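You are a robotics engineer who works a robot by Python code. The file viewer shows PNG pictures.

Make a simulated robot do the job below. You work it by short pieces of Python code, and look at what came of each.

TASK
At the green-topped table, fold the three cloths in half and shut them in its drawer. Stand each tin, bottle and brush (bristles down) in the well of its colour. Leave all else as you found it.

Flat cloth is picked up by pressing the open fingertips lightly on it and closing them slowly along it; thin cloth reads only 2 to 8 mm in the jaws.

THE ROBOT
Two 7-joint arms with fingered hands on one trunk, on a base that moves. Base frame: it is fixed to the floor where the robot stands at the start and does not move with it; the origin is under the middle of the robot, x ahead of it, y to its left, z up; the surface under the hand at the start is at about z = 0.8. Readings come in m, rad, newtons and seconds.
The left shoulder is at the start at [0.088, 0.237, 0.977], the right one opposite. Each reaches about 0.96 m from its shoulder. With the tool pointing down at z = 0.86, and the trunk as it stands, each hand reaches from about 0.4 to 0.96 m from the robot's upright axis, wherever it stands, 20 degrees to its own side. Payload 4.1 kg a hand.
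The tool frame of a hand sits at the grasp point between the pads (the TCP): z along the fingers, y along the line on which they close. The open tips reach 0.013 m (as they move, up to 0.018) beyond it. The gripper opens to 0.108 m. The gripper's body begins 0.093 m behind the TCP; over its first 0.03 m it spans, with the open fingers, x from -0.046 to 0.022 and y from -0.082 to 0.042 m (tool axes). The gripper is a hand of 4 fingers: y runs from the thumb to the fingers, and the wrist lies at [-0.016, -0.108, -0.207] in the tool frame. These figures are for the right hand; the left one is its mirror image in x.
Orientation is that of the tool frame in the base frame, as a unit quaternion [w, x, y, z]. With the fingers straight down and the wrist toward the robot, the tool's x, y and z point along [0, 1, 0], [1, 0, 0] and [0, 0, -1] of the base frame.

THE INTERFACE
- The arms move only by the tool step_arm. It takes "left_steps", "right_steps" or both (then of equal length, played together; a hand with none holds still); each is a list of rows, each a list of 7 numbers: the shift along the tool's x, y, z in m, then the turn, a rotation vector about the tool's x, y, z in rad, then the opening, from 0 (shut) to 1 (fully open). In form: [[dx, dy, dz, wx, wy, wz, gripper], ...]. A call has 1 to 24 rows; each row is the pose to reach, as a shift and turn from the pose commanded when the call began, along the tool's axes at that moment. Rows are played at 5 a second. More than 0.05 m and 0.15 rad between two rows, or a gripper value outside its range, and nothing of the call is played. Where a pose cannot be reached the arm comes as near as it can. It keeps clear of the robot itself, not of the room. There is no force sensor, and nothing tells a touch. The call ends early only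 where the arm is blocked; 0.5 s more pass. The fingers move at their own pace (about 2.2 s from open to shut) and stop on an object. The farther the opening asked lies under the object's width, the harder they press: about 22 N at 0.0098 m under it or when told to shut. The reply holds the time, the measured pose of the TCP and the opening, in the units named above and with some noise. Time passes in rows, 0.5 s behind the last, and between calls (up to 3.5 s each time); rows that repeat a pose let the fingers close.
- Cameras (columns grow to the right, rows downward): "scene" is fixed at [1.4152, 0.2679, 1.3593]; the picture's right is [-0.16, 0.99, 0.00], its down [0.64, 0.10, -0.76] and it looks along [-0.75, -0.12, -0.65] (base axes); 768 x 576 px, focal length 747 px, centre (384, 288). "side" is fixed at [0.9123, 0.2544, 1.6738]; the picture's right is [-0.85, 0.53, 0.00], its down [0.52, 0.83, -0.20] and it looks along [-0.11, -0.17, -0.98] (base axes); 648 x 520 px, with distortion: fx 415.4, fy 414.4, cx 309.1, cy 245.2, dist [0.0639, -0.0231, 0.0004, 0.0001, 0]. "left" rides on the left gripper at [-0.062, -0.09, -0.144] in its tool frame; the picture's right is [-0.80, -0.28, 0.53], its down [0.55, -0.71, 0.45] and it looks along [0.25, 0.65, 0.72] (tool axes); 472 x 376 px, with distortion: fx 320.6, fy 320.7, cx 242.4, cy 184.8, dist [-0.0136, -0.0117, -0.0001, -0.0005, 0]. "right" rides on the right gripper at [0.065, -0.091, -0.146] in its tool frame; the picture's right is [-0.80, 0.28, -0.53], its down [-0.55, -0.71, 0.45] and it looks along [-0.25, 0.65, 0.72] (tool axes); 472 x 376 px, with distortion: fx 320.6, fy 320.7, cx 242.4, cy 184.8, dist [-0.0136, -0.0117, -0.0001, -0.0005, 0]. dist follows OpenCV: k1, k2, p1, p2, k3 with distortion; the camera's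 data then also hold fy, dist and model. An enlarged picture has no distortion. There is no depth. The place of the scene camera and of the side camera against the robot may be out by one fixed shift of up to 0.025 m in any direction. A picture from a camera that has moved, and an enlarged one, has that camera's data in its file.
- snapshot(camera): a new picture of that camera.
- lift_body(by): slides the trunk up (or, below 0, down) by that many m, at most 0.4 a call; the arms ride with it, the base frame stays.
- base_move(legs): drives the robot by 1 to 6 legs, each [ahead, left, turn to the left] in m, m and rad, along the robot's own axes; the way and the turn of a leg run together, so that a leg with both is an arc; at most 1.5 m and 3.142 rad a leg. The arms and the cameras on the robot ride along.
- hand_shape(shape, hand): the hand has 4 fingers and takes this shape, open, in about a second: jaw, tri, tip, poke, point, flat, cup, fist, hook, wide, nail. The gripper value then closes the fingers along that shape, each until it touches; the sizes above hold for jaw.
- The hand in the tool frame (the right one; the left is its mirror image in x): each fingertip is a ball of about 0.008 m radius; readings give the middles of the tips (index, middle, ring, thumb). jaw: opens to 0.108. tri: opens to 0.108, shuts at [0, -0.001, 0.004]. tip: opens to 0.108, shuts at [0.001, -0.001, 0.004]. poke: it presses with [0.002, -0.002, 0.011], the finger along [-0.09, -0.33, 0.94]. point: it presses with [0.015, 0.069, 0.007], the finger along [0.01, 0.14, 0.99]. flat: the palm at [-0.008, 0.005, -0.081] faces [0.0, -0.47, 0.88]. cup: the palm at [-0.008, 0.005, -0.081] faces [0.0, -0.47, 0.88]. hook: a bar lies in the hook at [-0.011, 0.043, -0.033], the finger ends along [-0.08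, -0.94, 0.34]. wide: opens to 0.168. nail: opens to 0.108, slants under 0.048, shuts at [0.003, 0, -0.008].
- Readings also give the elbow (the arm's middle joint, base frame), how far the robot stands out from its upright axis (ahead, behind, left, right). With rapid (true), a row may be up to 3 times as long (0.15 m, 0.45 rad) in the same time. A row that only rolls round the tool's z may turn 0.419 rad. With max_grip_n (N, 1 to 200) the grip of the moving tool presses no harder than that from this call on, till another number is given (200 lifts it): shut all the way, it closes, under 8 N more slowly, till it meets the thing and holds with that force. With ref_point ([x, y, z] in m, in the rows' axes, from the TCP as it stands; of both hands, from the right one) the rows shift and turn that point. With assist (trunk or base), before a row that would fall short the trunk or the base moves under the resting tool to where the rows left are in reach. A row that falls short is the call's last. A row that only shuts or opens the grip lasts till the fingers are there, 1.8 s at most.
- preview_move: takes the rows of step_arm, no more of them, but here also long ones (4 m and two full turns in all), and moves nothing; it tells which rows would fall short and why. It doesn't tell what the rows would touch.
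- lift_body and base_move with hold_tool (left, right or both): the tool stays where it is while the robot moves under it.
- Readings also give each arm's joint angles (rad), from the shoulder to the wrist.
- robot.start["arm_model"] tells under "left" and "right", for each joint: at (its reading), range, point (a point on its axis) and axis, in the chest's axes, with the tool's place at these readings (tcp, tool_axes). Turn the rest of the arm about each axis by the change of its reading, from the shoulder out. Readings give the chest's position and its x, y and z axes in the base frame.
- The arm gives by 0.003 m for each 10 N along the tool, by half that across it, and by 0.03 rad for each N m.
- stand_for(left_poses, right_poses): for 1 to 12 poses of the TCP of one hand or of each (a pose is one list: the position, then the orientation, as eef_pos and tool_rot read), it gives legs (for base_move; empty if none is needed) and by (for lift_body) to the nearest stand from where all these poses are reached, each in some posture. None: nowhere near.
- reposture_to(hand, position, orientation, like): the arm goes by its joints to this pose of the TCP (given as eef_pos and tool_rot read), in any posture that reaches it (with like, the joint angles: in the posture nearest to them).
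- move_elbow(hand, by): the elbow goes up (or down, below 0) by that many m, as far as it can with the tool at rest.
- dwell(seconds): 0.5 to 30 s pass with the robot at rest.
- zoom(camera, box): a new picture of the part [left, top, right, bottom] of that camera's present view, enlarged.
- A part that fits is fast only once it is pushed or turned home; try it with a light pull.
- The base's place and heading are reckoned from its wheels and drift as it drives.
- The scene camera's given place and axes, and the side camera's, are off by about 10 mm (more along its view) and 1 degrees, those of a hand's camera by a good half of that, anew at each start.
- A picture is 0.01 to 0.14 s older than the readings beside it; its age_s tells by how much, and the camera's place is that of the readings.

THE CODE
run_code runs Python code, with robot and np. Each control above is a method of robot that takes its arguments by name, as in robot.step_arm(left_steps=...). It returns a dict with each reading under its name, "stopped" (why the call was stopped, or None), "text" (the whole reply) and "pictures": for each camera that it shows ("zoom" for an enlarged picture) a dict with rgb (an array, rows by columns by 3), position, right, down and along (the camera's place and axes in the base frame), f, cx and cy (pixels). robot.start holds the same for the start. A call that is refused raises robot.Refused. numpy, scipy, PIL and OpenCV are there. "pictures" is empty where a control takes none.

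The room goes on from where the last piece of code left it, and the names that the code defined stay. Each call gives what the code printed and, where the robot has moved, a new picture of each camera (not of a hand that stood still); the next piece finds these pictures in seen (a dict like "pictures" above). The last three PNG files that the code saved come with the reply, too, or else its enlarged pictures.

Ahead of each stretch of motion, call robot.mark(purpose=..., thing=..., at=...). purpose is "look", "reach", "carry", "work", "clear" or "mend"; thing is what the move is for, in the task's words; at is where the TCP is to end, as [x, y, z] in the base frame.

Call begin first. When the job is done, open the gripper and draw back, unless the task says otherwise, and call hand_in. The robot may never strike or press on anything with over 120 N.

Request:
begin()

```text
The code runs in /workdir/runs/start0.
t: 0.0
left_eef_pos: [0.6147, 0.2768, 0.899]
left_tool_rot: [0.0, 0.707, 0.707, 0.0]
left_width: 0.1075
left_shape: jaw
left_fingertips: [[-0.0089, 0.0603, 0.0046], [0.0101, 0.0617, 0.0044], [0.0281, 0.0616, 0.0], [0.0077, -0.0608, 0.0014]]
left_joint angles: [0.949, 1.072, -0.452, 2.197, 1.059, -1.773, 1.025]
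left_elbow: [0.335, 0.524, 0.917]
right_eef_pos: [0.6485, -0.2615, 0.8864]
right_tool_rot: [-0.001, 0.706, 0.708, -0.001]
right_width: 0.1078
right_shape: jaw
right_fingertips: [[0.0093, 0.0616, 0.0042], [-0.0099, 0.062, 0.003], [-0.0287, 0.0625, 0.0006], [-0.0065, -0.0618, 0.0019]]
right_joint angles: [1.189, 1.178, -0.689, 1.74, -1.957, 1.494, -2.4]
right_elbow: [0.341, -0.526, 0.994]
trunk travel left (down, up): [-0.475, 0.465]
robot x, y, heading: [-0.0023, 0.0016, 0.0]
stands out: [0.73, 0.29, 0.6, 0.61]
chest position: [0.004, -0.0, 0.9681]
chest axes: [[1.0, 0.0, -0.0042], [0.0, 1.0, 0.0], [0.0042, 0.0, 1.0]]
at 0 s; pictures: scene, right, left, side
```

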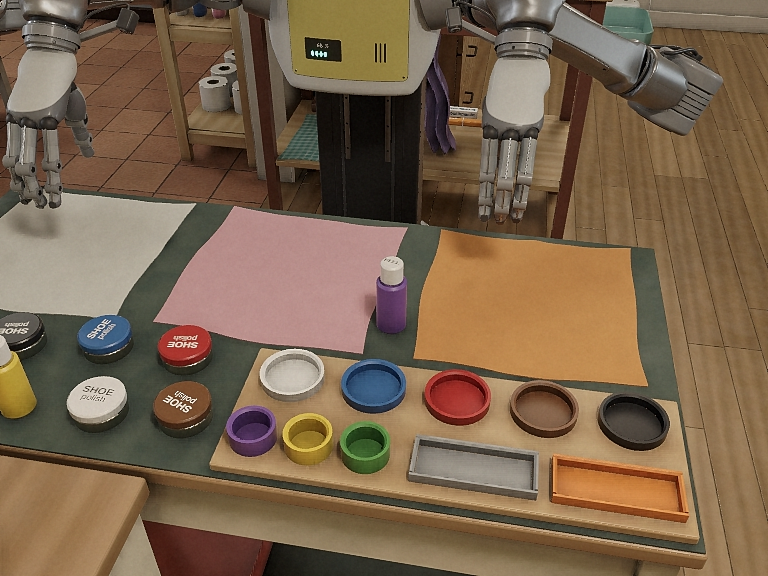

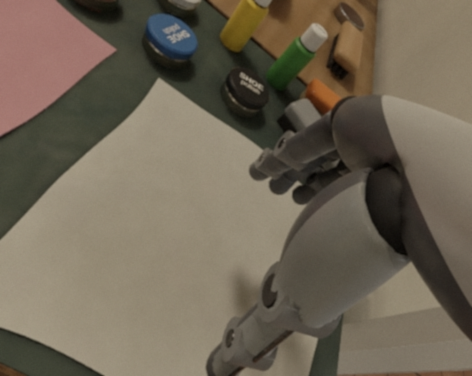

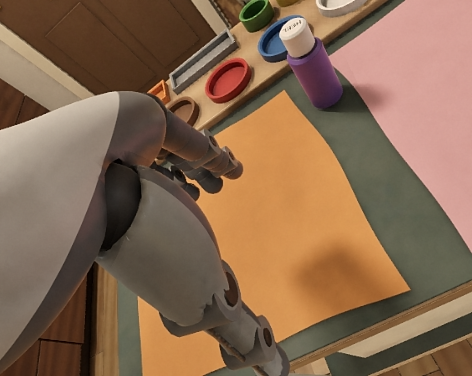

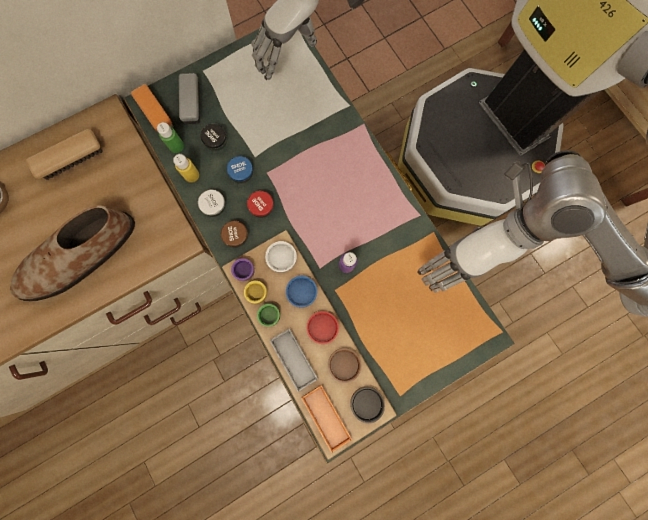

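```python
import numpy as np, cv2, json
from PIL import Image
print(robot.start.keys())
print(robot.start['text'] if 'text' in robot.start else '')
for k,v in robot.start['pictures'].items():
    print(k,{kk:(vv if kk!='rgb' else vv.shape) for kk,vv in v.items()})
print(json.dumps(robot.start['arm_model'],indent=0)[:4000])
def save(img,name,scale=1):
    im=Image.fromarray(img)
    if scale!=1: im=im.resize((int(im.width*scale),int(im.height*scale)),Image.LANCZOS)
    im.save(name)
save(robot.start['pictures']['side']['rgb'],'side0.png',2)
save(robot.start['pictures']['scene']['rgb'],'scene0.png',2)
```

```text
dict_keys(['stopped', 'text', 't', 'left_eef_pos', 'left_tool_rot', 'left_width', 'left_shape', 'left_fingertips', 'left_joint angles', 'left_elbow', 'right_eef_pos', 'right_tool_rot', 'right_width', 'right_shape', 'right_fingertips', 'right_joint angles', 'right_elbow', 'trunk travel left (down, up)', 'robot x, y, heading', 'stands out', 'chest position', 'chest axes', 'pictures', 'arm_model'])
t: 0.0
left_eef_pos: [0.6147, 0.2768, 0.899]
left_tool_rot: [0.0, 0.707, 0.707, 0.0]
left_width: 0.1075
left_shape: jaw
left_fingertips: [[-0.0089, 0.0603, 0.0046], [0.0101, 0.0617, 0.0044], [0.0281, 0.0616, 0.0], [0.0077, -0.0608, 0.0014]]
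left_joint angles: [0.949, 1.072, -0.452, 2.197, 1.059, -1.773, 1.025]
left_elbow: [0.335, 0.524, 0.917]
right_eef_pos: [0.6485, -0.2615, 0.8864]
right_tool_rot: [-0.001, 0.706, 0.708, -0.001]
right_width: 0.1078
right_shape: jaw
right_fingertips: [[0.0093, 0.0616, 0.0042], [-0.0099, 0.062, 0.003], [-0.0287, 0.0625, 0.0006], [-0.0065, -0.0618, 0.0019]]
right_joint angles: [1.189, 1.178, -0.689, 1.74, -1.957, 1.494, -2.4]
right_elbow: [0.341, -0.526, 0.994]
trunk travel left (down, up): [-0.475, 0.465]
robot x, y, heading: [-0.0023, 0.0016, 0.0]
stands out: [0.73, 0.29, 0.6, 0.61]
chest position: [0.004, -0.0, 0.9681]
chest axes: [[1.0, 0.0, -0.0042], [0.0, 1.0, 0.0], [0.0042, 0.0, 1.0]]
scene {'position': array([1.4152, 0.2679, 1.3593]), 'right': array([-0.1593,  0.9872,  0.    ]), 'down': array([ 0.6371,  0.1028, -0.7639]), 'along': array([-0.7542, -0.1217, -0.6453]), 'f': 747.3, 'cx': 384.0, 'cy': 288.0, 'age_s': 0.023, 'rgb': (576, 768, 3)}
right {'position': array([ 0.5581, -0.1967,  1.0328]), 'right': array([ 0.2851, -0.7977,  0.5315]), 'down': array([-0.7057, -0.5498, -0.4468]), 'along': array([ 0.6486, -0.2477, -0.7197]), 'f': 320.6, 'cx': 242.4, 'cy': 184.8, 'fy': 320.7, 'dist': array([-0.0136, -0.0117, -0.0001, -0.0005,  0.    ]), 'model': 'radial', 'age_s': 0.036, 'rgb': (376, 472, 3)}
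left {'position': array([0.5241, 0.2133, 1.0428]), 'right': array([-0.2829, -0.7973, -0.5331]), 'down': array([-0.7067,  0.5491, -0.4462]), 'along': array([ 0.6485,  0.2505, -0.7188]), 'f': 320.6, 'cx': 242.4, 'cy': 184.8, 'fy': 320.7, 'dist': array([-0.0136, -0.0117, -0.0001, -0.0005,  0.    ]), 'model': 'radial', 'age_s': 0.036, 'rgb': (376, 472, 3)}
side {'position': array([0.9123, 0.2544, 1.6738]), 'right': array([-0.8487,  0.5288,  0.    ]), 'down': array([ 0.518 ,  0.8313, -0.2017]), 'along': array([-0.1067, -0.1712, -0.9794]), 'f': 415.4, 'cx': 309.1, 'cy': 245.2, 'fy': 414.4, 'dist': array([ 0.0639, -0.0231,  0.0004,  0.0001,  0.    ]), 'model': 'radial', 'age_s': 0.027, 'rgb': (520, 648, 3)}
{
"left": {
"at": [
0.94963,
1.07128,
-0.45117,
2.19789,
1.05976,
-1.77395,
1.02521
],
"range": [
[
-1.15192,
2.96706
],
[
-0.40143,
2.56563
],
[
-2.56563,
2.56563
],
[
0.03491,
2.51327
],
[
-2.86234,
2.86234
],
[
-2.00713,
2.00713
],
[
-3.00197,
3.00197
]
],
"point": [
[
0.066,
0.1657,
0.0006
],
[
0.0836,
0.2366,
0.0093
],
[
0.1507,
0.3273,
-0.0125
],
[
0.3314,
0.5242,
-0.0496
],
[
0.3901,
0.4473,
0.0032
],
[
0.4973,
0.293,
0.1424
],
[
0.5307,
0.293,
0.0987
]
],
"axis": [
[
0.0012,
-0.9554,
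-0.2955
],
[
0.5787,
-0.2403,
0.7793
],
[
-0.5839,
-0.7893,
0.1902
],
[
0.2601,
-0.4038,
-0.8771
],
[
-0.2801,
0.8378,
-0.4687
],
[
-0.6788,
-0.5181,
-0.5204
],
[
-0.6083,
-0.0002,
0.7937
]
],
"slides": [
false,
false,
false,
false,
false,
false,
false
],
"tcp": [
0.6072,
0.2769,
-0.0637
],
"tool_axes": [
[
0.0006,
1.0,
0.0007
],
[
1.0,
-0.0006,
0.0081
],
[
0.0081,
0.0007,
-1.0
]
]
},
"right": {
"at": [
1.18944,
1.1781,
-0.6901,
1.74097,
-1.95721,
1.49487,
-2.39948
],
"range": [
[
-1.15192,
2.96706
],
[
-0.40143,
2.56563
],
[
-2.56563,
2.56563
],
[
0.03491,
2.51327
],
[
-2.86234,
2.86234
],
[
-2.00713,
2.00713
],
[
-3.00197,
3.00197
]
],
"point": [
[
0.066,
-0.1656,
0.0006
],
[
0.0861,
-0.2352,
0.0137
],
[
0.1542,
-0.3277,
0.014
],
[
0.3364,
-0.5263,
0.0272
],
[
0.4252,
-0.4772,
0.0702
],
[
0.5314,
-0.2778,
0.1301
],
[
0.5648,
-0.2777,
0.0865
]
],
"axis": [
[
-0.0012,
-0.9553,
0.2956
],
[
-0.3685,
-0.2743,
-0.8882
],
[
0.5927,
-0.8054,
0.0029
],
[
-0.3177,
-0.2305,
0.9198
],
[
0.6291,
0.6745,
0.3863
],
[
-0.5375,
0.7365,
-0.4107
],
[
0.6077,
0.0006,
-0.7942
]
],
"slides": [
false,
false,
false,
false,
false,
false,
false
],
"tcp": [
0.6411,
-0.2615,
-0.076
],
"tool_axes": [
[
-0.0011,
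1.0,
-0.0001
],
[
1.0,
0.0011,
0.0074
],
[
0.0074,
-0.0001,
-1.0
]
]
}
}
at 0 s; pictures: side0.png, scene0.png
```

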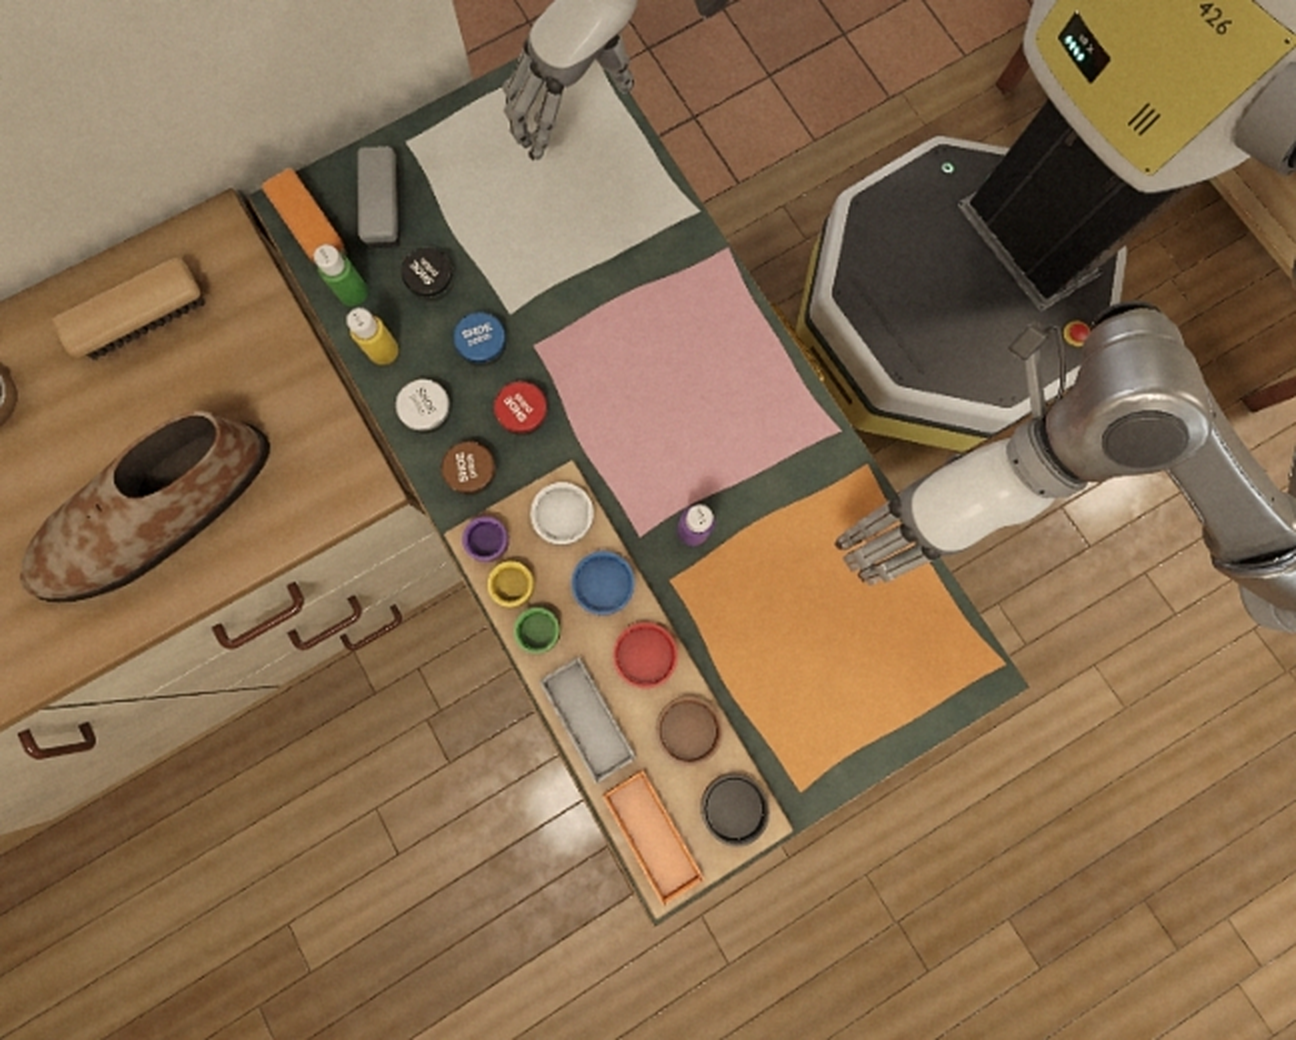

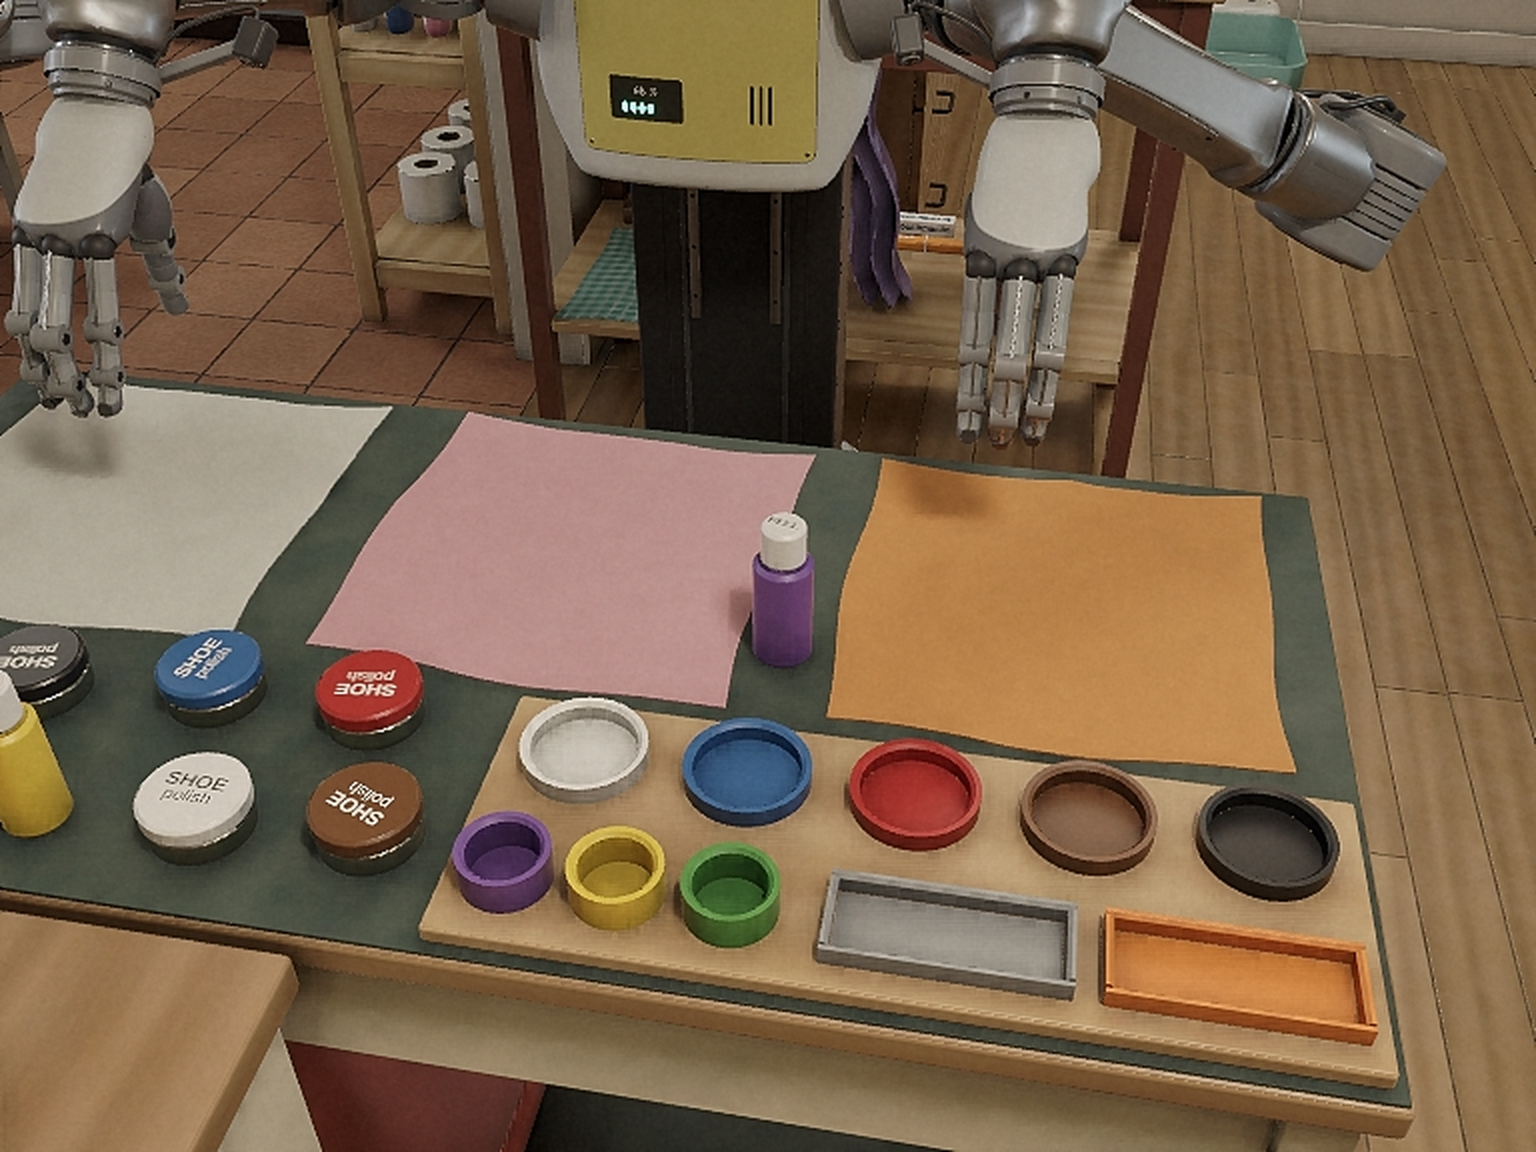

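```python
from scipy.spatial.transform import Rotation as Rot
from scipy.optimize import least_squares
def proj(cam,P):
    P=np.atleast_2d(np.array(P,float))-cam['position']
    x=P@cam['right']; y=P@cam['down']; z=P@cam['along']
    x=x/z;y=y/z
    d=cam.get('dist')
    if d is not None:
        r2=x*x+y*y; k=1+d[0]*r2+d[1]*r2*r2+d[4]*r2**3
        x,y=x*k+2*d[2]*x*y+d[3]*(r2+2*x*x), y*k+d[2]*(r2+2*y*y)+2*d[3]*x*y
    return np.stack([cam['f']*x+cam['cx'],cam.get('fy',cam['f'])*y+cam['cy']],1)
def ray(cam,uv):
    uv=np.atleast_2d(np.array(uv,float))
    K=np.array([[cam['f'],0,cam['cx']],[0,cam.get('fy',cam['f']),cam['cy']],[0,0,1]])
    d=cam.get('dist')
    n=cv2.undistortPoints(uv.reshape(-1,1,2),K,np.array(d if d is not None else np.zeros(5),float)).reshape(-1,2)
    D=n[:,:1]*cam['right']+n[:,1:]*cam['down']+cam['along']
    return D/np.linalg.norm(D,axis=1,keepdims=True)
def onz(cam,uv,z):
    D=ray(cam,uv); t=(z-cam['position'][2])/D[:,2]
    return cam['position']+D*t[:,None]
def tri(obs):
    A=np.zeros((3,3));b=np.zeros(3)
    for cam,uv in obs:
        d=ray(cam,uv)[0]; M=np.eye(3)-np.outer(d,d); A+=M; b+=M@cam['position']
    P=np.linalg.solve(A,b)
    return P,[float(np.linalg.norm(np.cross(P-c['position'],ray(c,uv)[0]))) for c,uv in obs]
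S0=robot.start['pictures']
np.set_printoptions(precision=4,suppress=True,linewidth=160)
save(S0['left']['rgb'],'l0.png',3)
save(S0['right']['rgb'],'r0.png',3)
z=robot.zoom(camera='side',box=[110,60,300,260])
print({k:(v if k!='rgb' else v.shape) for k,v in z['pictures']['zoom'].items()})
save(z['pictures']['zoom']['rgb'],'z0.png')
```

```text
{'position': array([0.9123, 0.2544, 1.6738]), 'right': array([-0.8487,  0.5288,  0.    ]), 'down': array([ 0.518 ,  0.8313, -0.2017]), 'along': array([-0.1067, -0.1712, -0.9794]), 'f': 1088.0, 'cx': 593.0, 'cy': 480.8, 'age_s': 0.027, 'rgb': (520, 648, 3)}
at 0 s; pictures: l0.png, r0.png, z0.png
```

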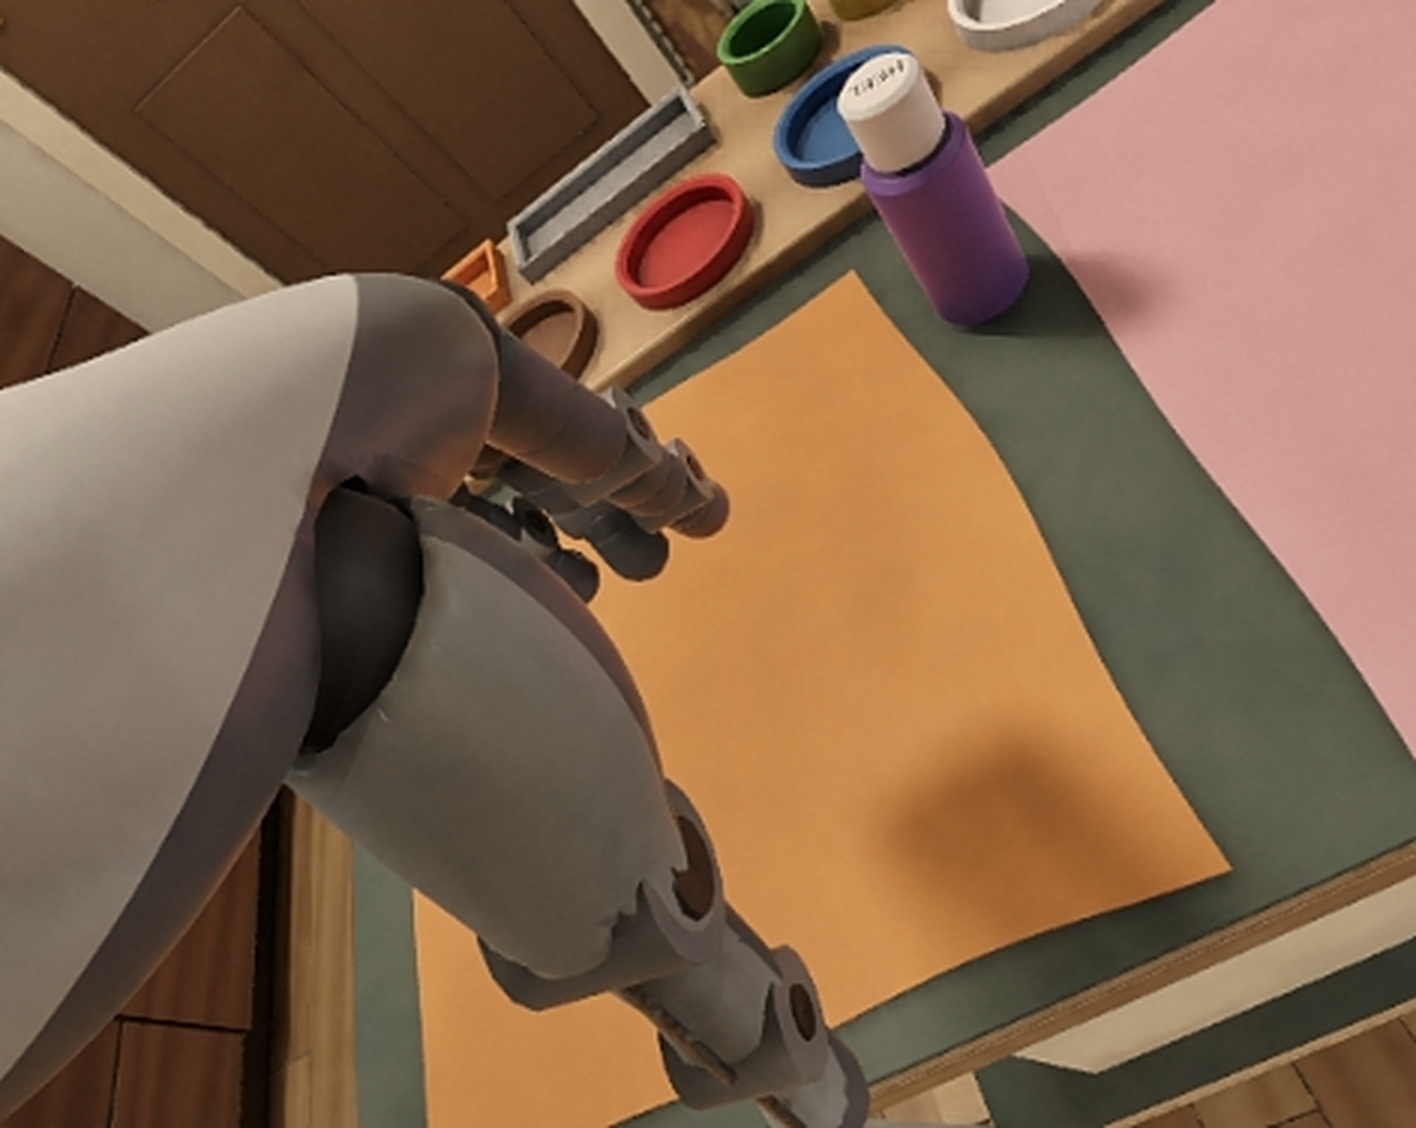

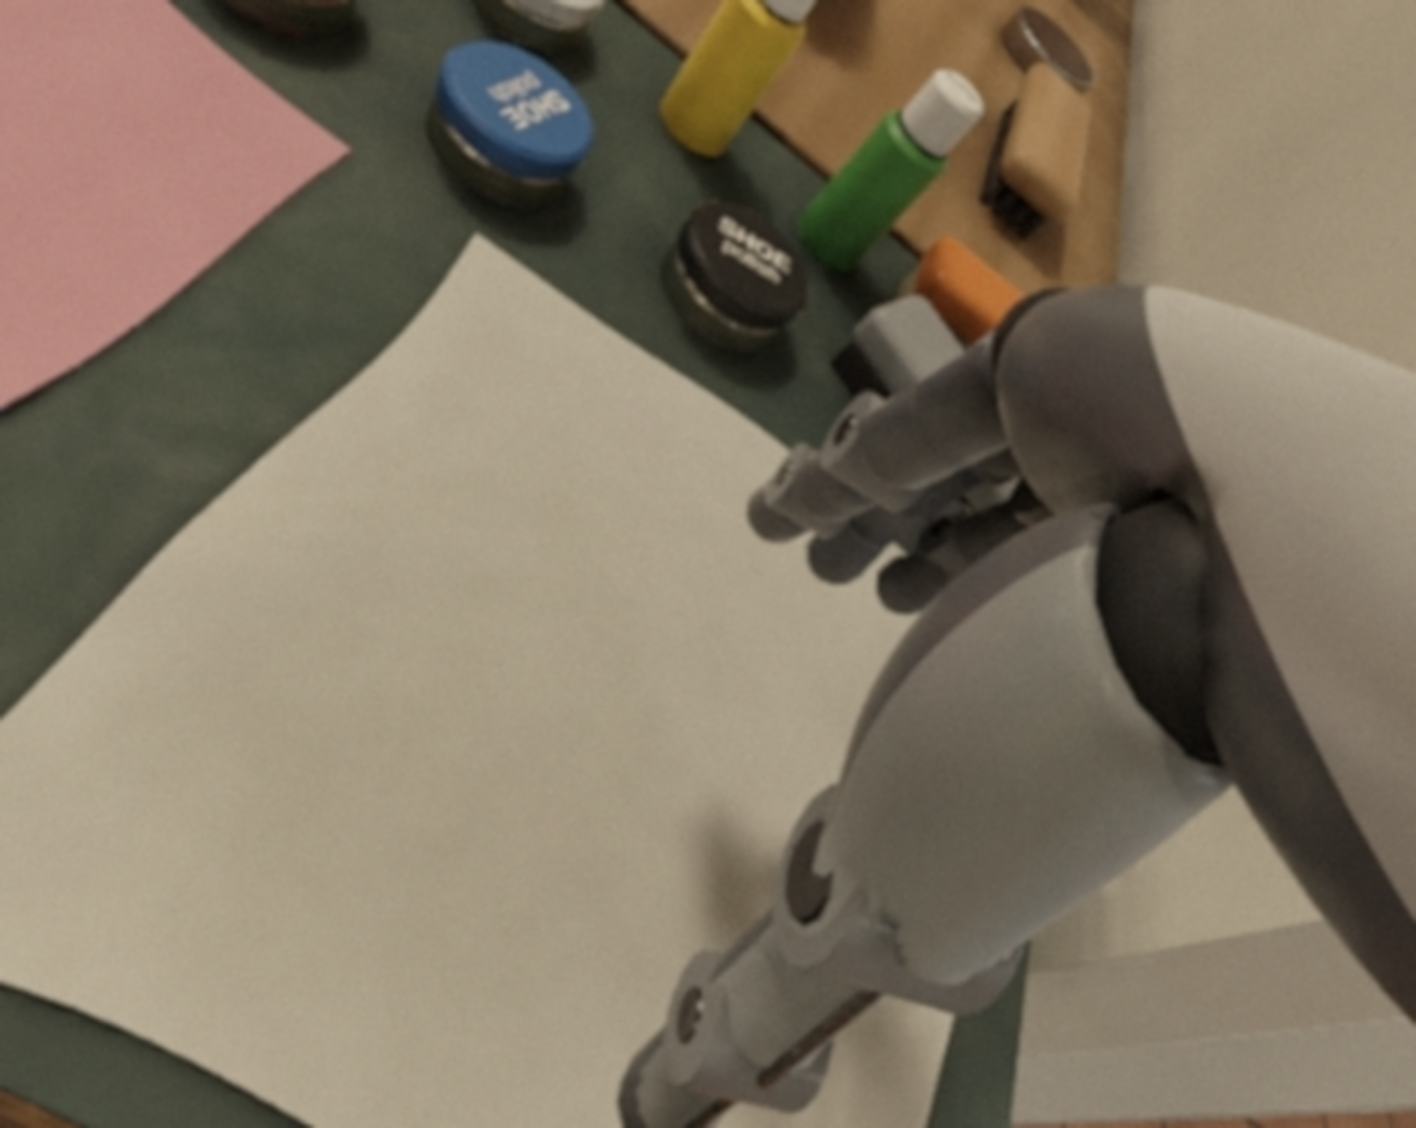

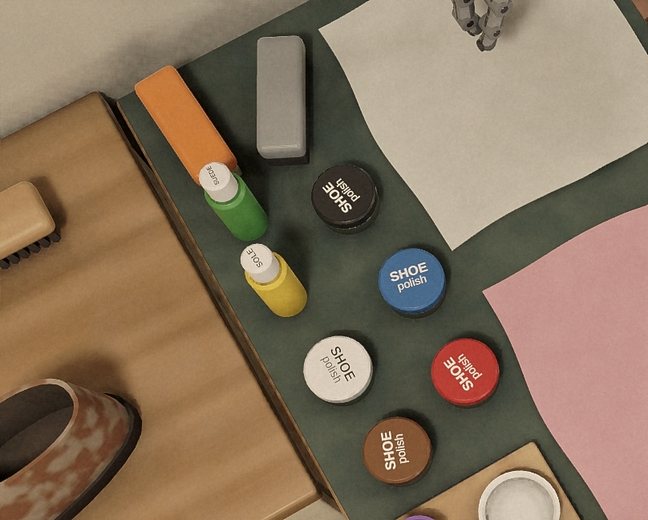

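```python
sd=S0['side'];sc=S0['scene'];L0=S0['left'];R0=S0['right']
pts={'or_nl':((1004/2,663/2),(1261/2,497/2),None,None),
'or_nr':((866/2,465/2),(883/2,461/2),(1232/3,869/3),None),
'or_fr':((670/2,581/2),(828/2,716/2),(852/3,270/3),None),
'or_fl':((801/2,791/2),(1295/2,771/2),None,None),
'pk_nl':((841/2,431/2),(814/2,456/2),None,None),
'pk_nr':((727/2,250/2),(469/2,413/2),None,None),
'pk_fr':((535/2,346/2),(307/2,642/2),None,(350/3,150/3)),
'pk_fl':((639/2,536/2),(725/2,706/2),None,None),
'wh_nl':((699/2,211/2),(391/2,408/2),None,None),
'wh_fl':((510/2,313/2),(235/2,631/2),None,(477/3,233/3)),
'tab_nl':((1028/2,686/2),(1308/2,498/2),None,None),
'tab_fl':((656/2,924/2),(1411/2,1106/2),None,None),
}
for k,v in pts.items():
    obs=[(c,uv) for c,uv in zip((sd,sc,L0,R0),v) if uv is not None]
    print(k,tri(obs),[onz(c,uv,0.8)[0][:2] for c,uv in obs])
for n,uv in {'wh_fr':(407/2,142/2),'wall_top_a':(470/2,80/2),'wall_b':(455/2,0),'tab_fr':(252/2,195/2),'wall_c':(232/2,188/2)}.items():
    print(n,onz(sd,uv,0.8))
```

```text
or_nl (array([0.5574, 0.4725, 0.7422]), [0.002026415307607886, 0.0020264153076077697]) [array([0.5795, 0.4609]), array([0.6382, 0.4514])]
or_nr (array([0.5792, 0.2155, 0.7684]), [0.014175943994752353, 0.008781098343196006, 0.008267186736841094]) [array([0.5763, 0.2187]), array([0.6376, 0.2167]), array([0.5803, 0.2153])]
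or_fr (array([0.8349, 0.2094, 0.783 ]), [0.014470004447984887, 0.01197264570857939, 0.009206141737125756]) [array([0.8224, 0.213 ]), array([0.8683, 0.2114]), array([0.8279, 0.2075])]
or_fl (array([0.8193, 0.4658, 0.7491]), [0.0014219386281609794, 0.001421938628161085]) [array([0.8246, 0.4555]), array([0.8692, 0.4479])]
pk_nl (array([0.5536, 0.1649, 0.7383]), [0.00285696925953423, 0.0028569692595342556]) [array([0.5771, 0.1735]), array([0.6392, 0.1725])]
pk_nr (array([ 0.5401, -0.0952,  0.738 ]), [0.001998014573244448, 0.0019980145732444955]) [array([ 0.5646, -0.0701]), array([ 0.6272, -0.0609])]
pk_fr (array([ 0.8232, -0.0958,  0.7827]), [0.01673904656095273, 0.012130358630822232, 0.011543283075637357]) [array([ 0.8087, -0.0866]), array([ 0.8576, -0.0794]), array([ 0.8205, -0.1027])]
pk_fl (array([0.8195, 0.1482, 0.7486]), [0.0013822438008364438, 0.0013822438008363645]) [array([0.8246, 0.1554]), array([0.8697, 0.157 ])]
wh_nl (array([ 0.5401, -0.1567,  0.7359]), [0.0012135043973298713, 0.0012135043973298437]) [array([ 0.5654, -0.1274]), array([ 0.6298, -0.1143])]
wh_fl (array([ 0.825 , -0.1427,  0.7848]), [0.014312578314212494, 0.01146189374372426, 0.012198016152374435]) [array([ 0.8124, -0.1348]), array([ 0.8555, -0.1224]), array([ 0.8244, -0.1493])]
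tab_nl (array([0.5497, 0.5053, 0.7395]), [0.002250822426636628, 0.0022508224266366912]) [array([0.5732, 0.4912]), array([0.6346, 0.48  ])]
tab_fl (array([1.0167, 0.4944, 0.7475]), [0.00015289355971366206, 0.00015289355971381585]) [array([1.0107, 0.4807]), array([1.0509, 0.4751])]
wh_fr [[ 0.8063 -0.3785  0.8   ]]
wall_top_a [[ 0.7037 -0.4099  0.8   ]]
wall_b [[ 0.6653 -0.5109  0.8   ]]
tab_fr [[ 0.9888 -0.4107  0.8   ]]
wall_c [[ 1.0039 -0.43    0.8   ]]
at 0 s; pictures: none, as the robot has not moved
```

```python
def zoom(cam,box,name=None,scale=1):
    z=robot.zoom(camera=cam,box=[int(b) for b in box])['pictures']['zoom']
    if name: save(z['rgb'],name,scale)
    return z
z1=zoom('side',[210,220,410,380],'z1.png',2)
z2=zoom('side',[330,80,560,300],'z2.png',2)
z3=zoom('left',[280,230,472,376],'z3.png',2)
```

```text
at 0 s; pictures: z1.png, z2.png, z3.png
```

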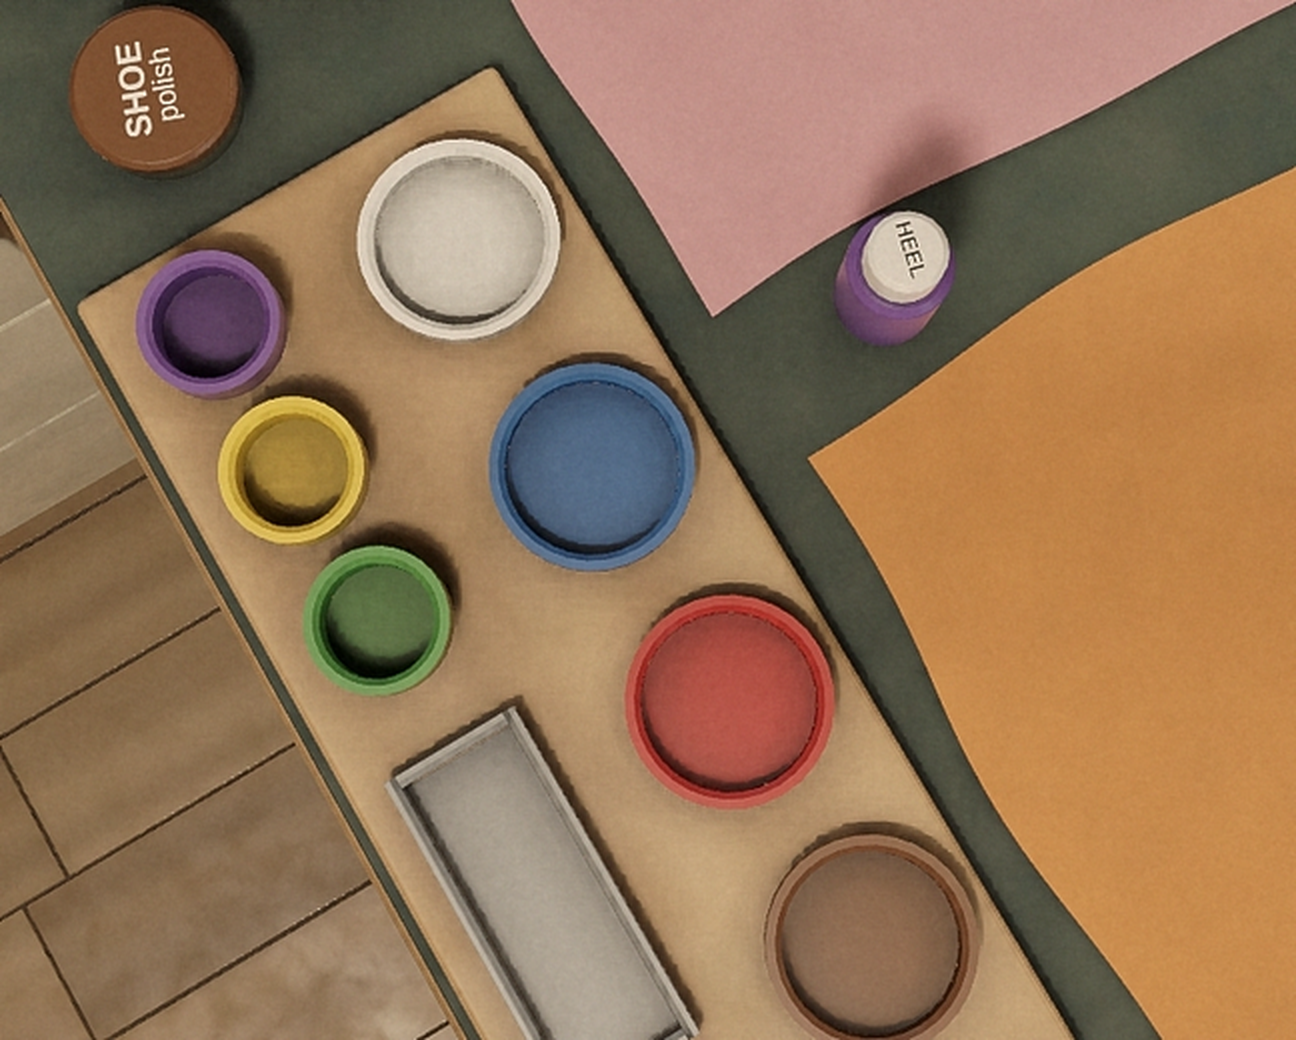

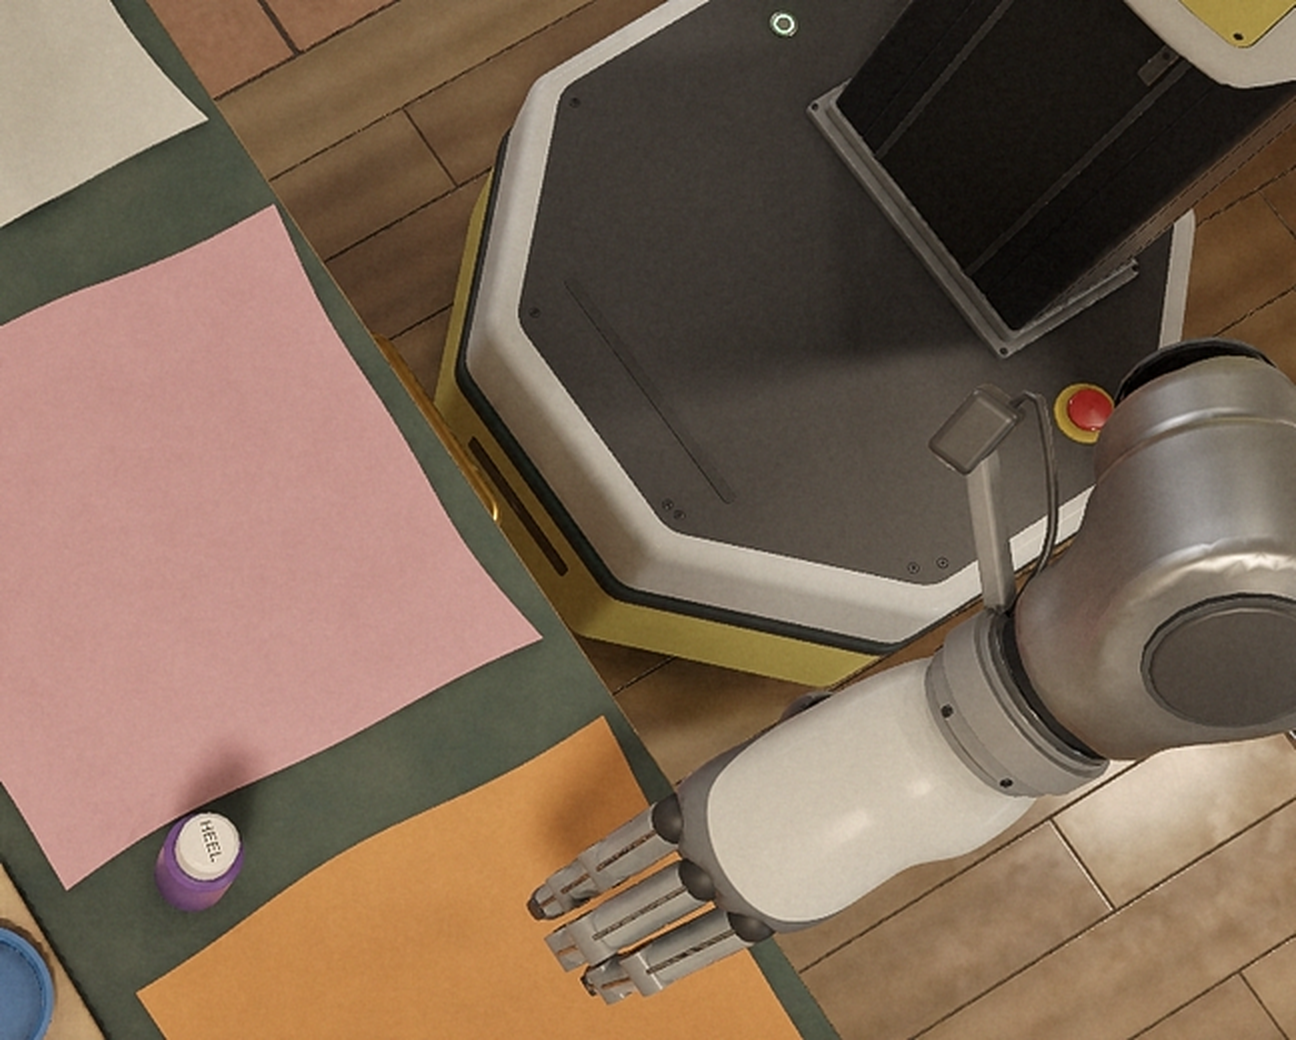

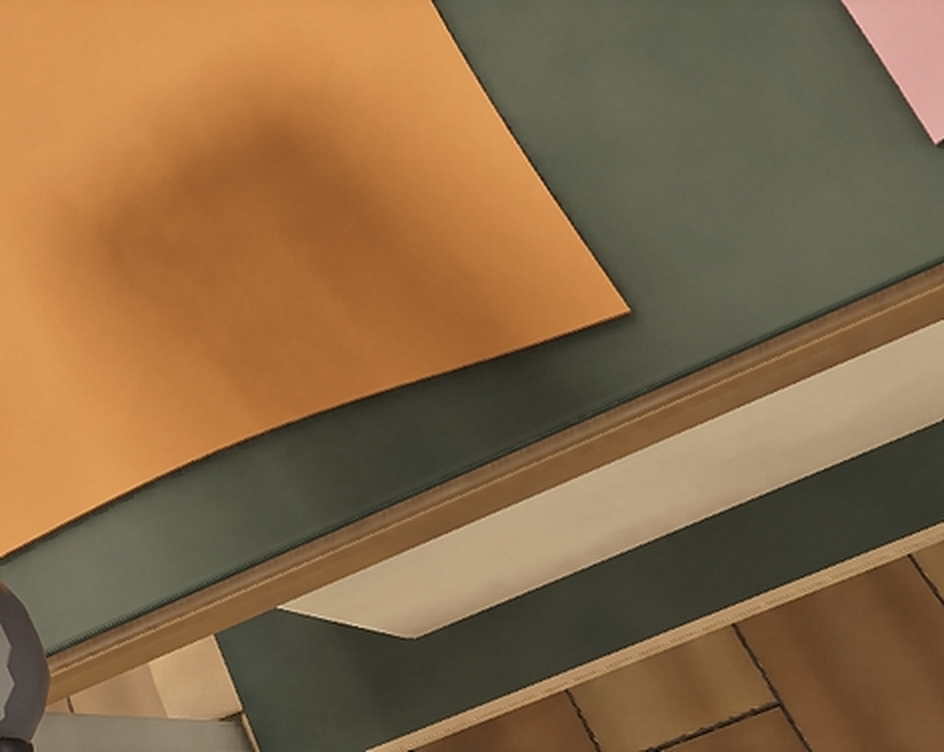

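```python
from PIL import ImageDraw
def zat(cam,uv,half=None,fac=6):
    W,H={'side':(648,520),'scene':(768,576),'left':(472,376),'right':(472,376)}[cam]
    w=W/fac/2;h=H/fac/2
    u=min(max(uv[0],w),W-w);v=min(max(uv[1],h),H-h)
    return zoom(cam,[round(u-w),round(v-h),round(u+w),round(v+h)])
def z_of(base,z,uv):
    # pixel in base picture -> pixel in zoom
    return proj(z,base['position']+ray(base,uv)[0])[0]
def tile(items,name,cols=5,half=40,sc=3):
    ims=[]
    for lab,img,uv in items:
        M=np.array([[sc,0,half*sc-sc*uv[0]],[0,sc,half*sc-sc*uv[1]]],float)
        c=cv2.warpAffine(img,M,(2*half*sc,2*half*sc),flags=cv2.INTER_CUBIC)
        im=Image.fromarray(c);d=ImageDraw.Draw(im);m=half*sc
        d.line([m-12,m,m-3,m],fill=(0,255,255));d.line([m+3,m,m+12,m],fill=(0,255,255));d.line([m,m-12,m,m-3],fill=(0,255,255));d.line([m,m+3,m,m+12],fill=(0,255,255))
        d.text((2,2),lab,fill=(255,255,0));ims.append(im)
    w=ims[0].width;rows=(len(ims)+cols-1)//cols
    out=Image.new('RGB',(cols*(w+2),rows*(w+2)))
    for i,im in enumerate(ims): out.paste(im,((i%cols)*(w+2),(i//cols)*(w+2)))
    out.save(name)
def refine_corner(img,uv,win=9):
    best=None
    lab=cv2.cvtColor(img,cv2.COLOR_RGB2LAB).astype(np.float32)
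    g=cv2.GaussianBlur(lab[...,0],(0,0),1.0)
    p=np.array([[uv]],np.float32)
    try:
        cv2.cornerSubPix(g,p,(win,win),(-1,-1),(cv2.TERM_CRITERIA_EPS+cv2.TERM_CRITERIA_COUNT,50,0.01))
    except Exception as e: pass
    return p[0,0].astype(float)
pts['wh_fr']=((407/2,142/2),None,None,None)
pts['pk_nl']=((841/2,431/2),(814/2,456/2),(470.5,259),None)
OBS0=[];items=[]
for k,v in pts.items():
    for cn,uv in zip(('side','scene','left','right'),v):
        if uv is None: continue
        z=zat(cn,uv); p=z_of(S0[cn],z,uv); p2=refine_corner(z['rgb'],p,12); p2=refine_corner(z['rgb'],p2,8)
        OBS0.append([k,cn,z,p2]); items.append((f'{len(OBS0)-1} {k} {cn}',z['rgb'],p2))
tile(items,'t.png',cols=6)
```

```text
at 0 s; pictures: t.png
```

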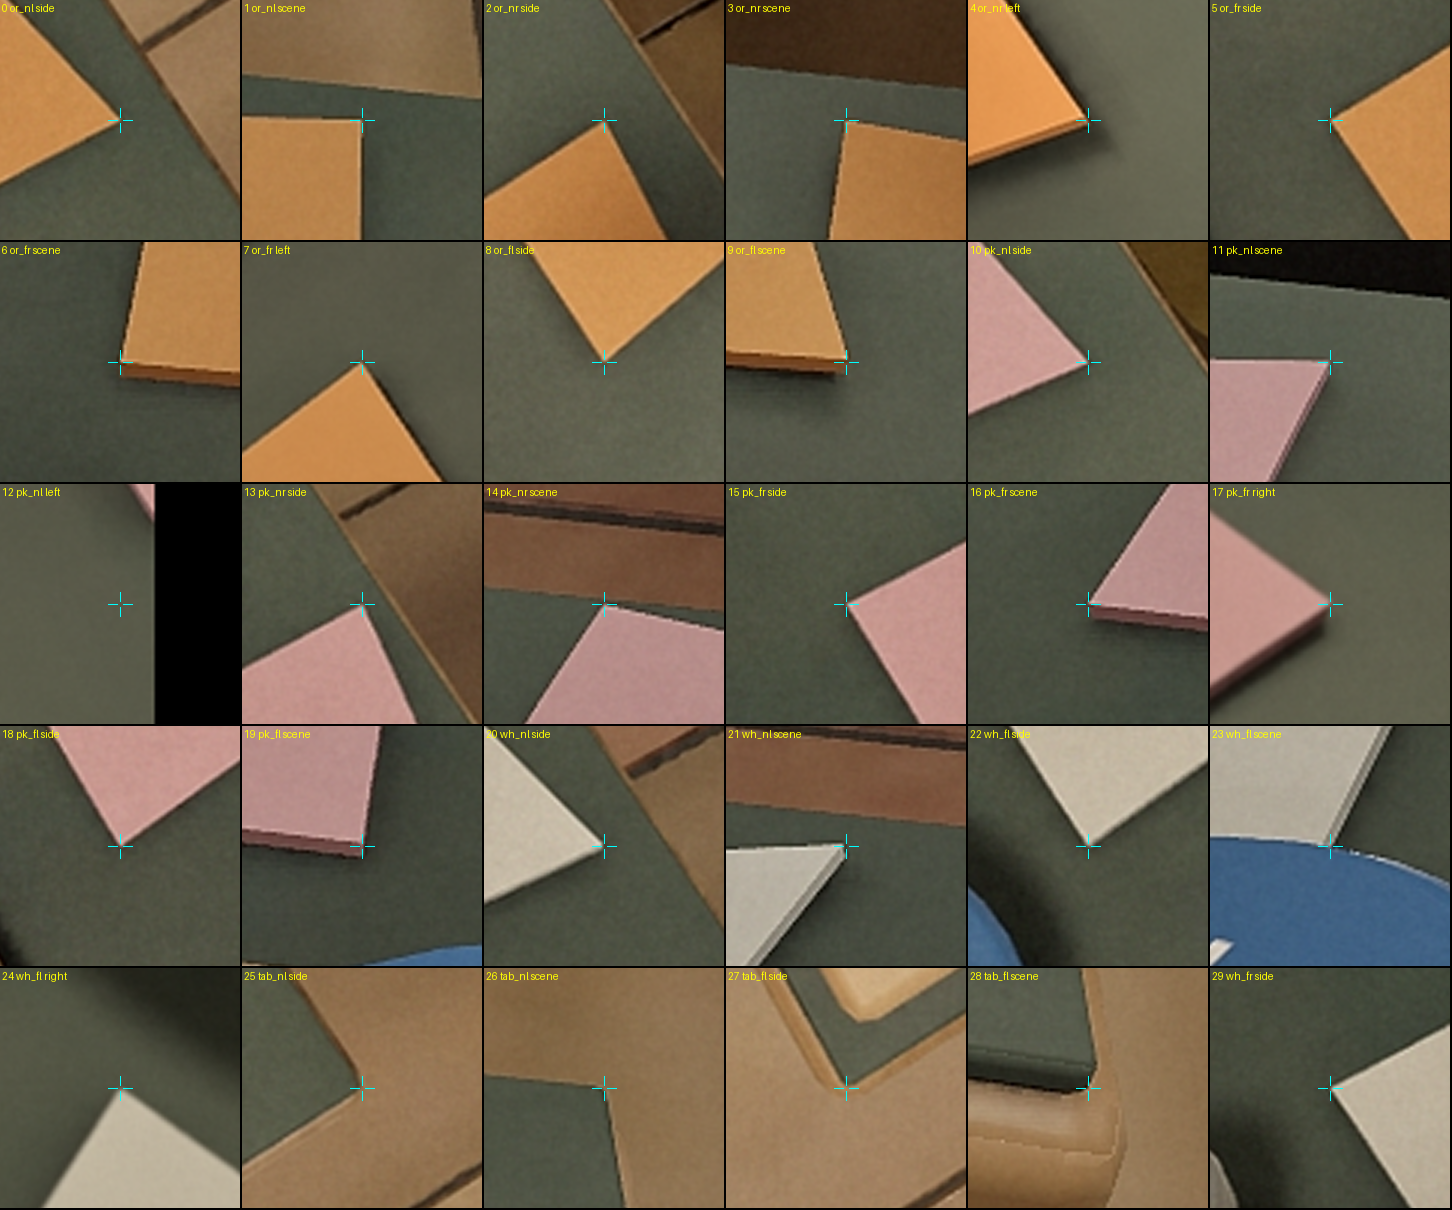

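```python
OBS0[28][3]=OBS0[28][3]+np.array([2,-7.])
OBS0=[o for i,o in enumerate(OBS0) if i not in (12,23)]
def q2R(q): return Rot.from_quat([q[1],q[2],q[3],q[0]]).as_matrix()
def R2q(R):
    q=Rot.from_matrix(R).as_quat(); return [float(q[3]),float(q[0]),float(q[1]),float(q[2])]
ST=robot.start
def tips(st,h): return np.array(st[h+'_eef_pos'])+np.array(st[h+'_fingertips'])@q2R(st[h+'_tool_rot']).T
print(tips(ST,'left'));print(tips(ST,'right'))
ZF={}
ZF['sceneL']=zat('scene',(503,200));ZF['sceneR']=zat('scene',(50,170));ZF['sideL']=zat('side',(440,275));ZF['sideR']=zat('side',(285,50))
a=np.hstack([ZF['sceneL']['rgb'],ZF['sceneR']['rgb']]);b=np.hstack([ZF['sideL']['rgb'],ZF['sideR']['rgb']])
save(a,'a.png');save(b,'b.png')
ZF['LL']=zoom('left',[170,120,270,210]);ZF['RR']=zoom('right',[230,130,330,220])
save(np.hstack([ZF['LL']['rgb'],ZF['RR']['rgb']]),'c.png',1.5)
for k,h in (('sceneL','left'),('sceneR','right'),('sideL','left'),('sideR','right'),('LL','left'),('RR','right')):
    print(k,proj(ZF[k],tips(ST,h)).round(1).tolist())
```

```text
[[0.675  0.2679 0.8944]
 [0.6764 0.2869 0.8946]
 [0.6763 0.3049 0.899 ]
 [0.5539 0.2845 0.8976]]
[[ 0.7101 -0.252   0.882 ]
 [ 0.7105 -0.2712  0.8832]
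 [ 0.7111 -0.29    0.8856]
 [ 0.5867 -0.2682  0.8847]]
sceneL [[286.0, 207.6], [385.8, 219.3], [483.8, 207.5], [398.4, -105.6]]
sceneR [[313.2, 310.3], [221.6, 298.3], [129.9, 281.7], [516.3, 4.2]]
sideL [[205.7, 225.4], [237.2, 279.0], [275.0, 326.4], [553.5, 67.0]]
sideR [[194.8, 386.0], [165.5, 343.1], [136.2, 299.2], [468.3, 183.3]]
LL [[285.9, 206.9], [193.3, 264.5], [94.8, 312.1], [445.2, 1055.0]]
RR [[123.0, 171.7], [217.8, 230.4], [312.2, 282.4], [-48.4, 1028.0]]
at 0 s; pictures: a.png, b.png, c.png
```

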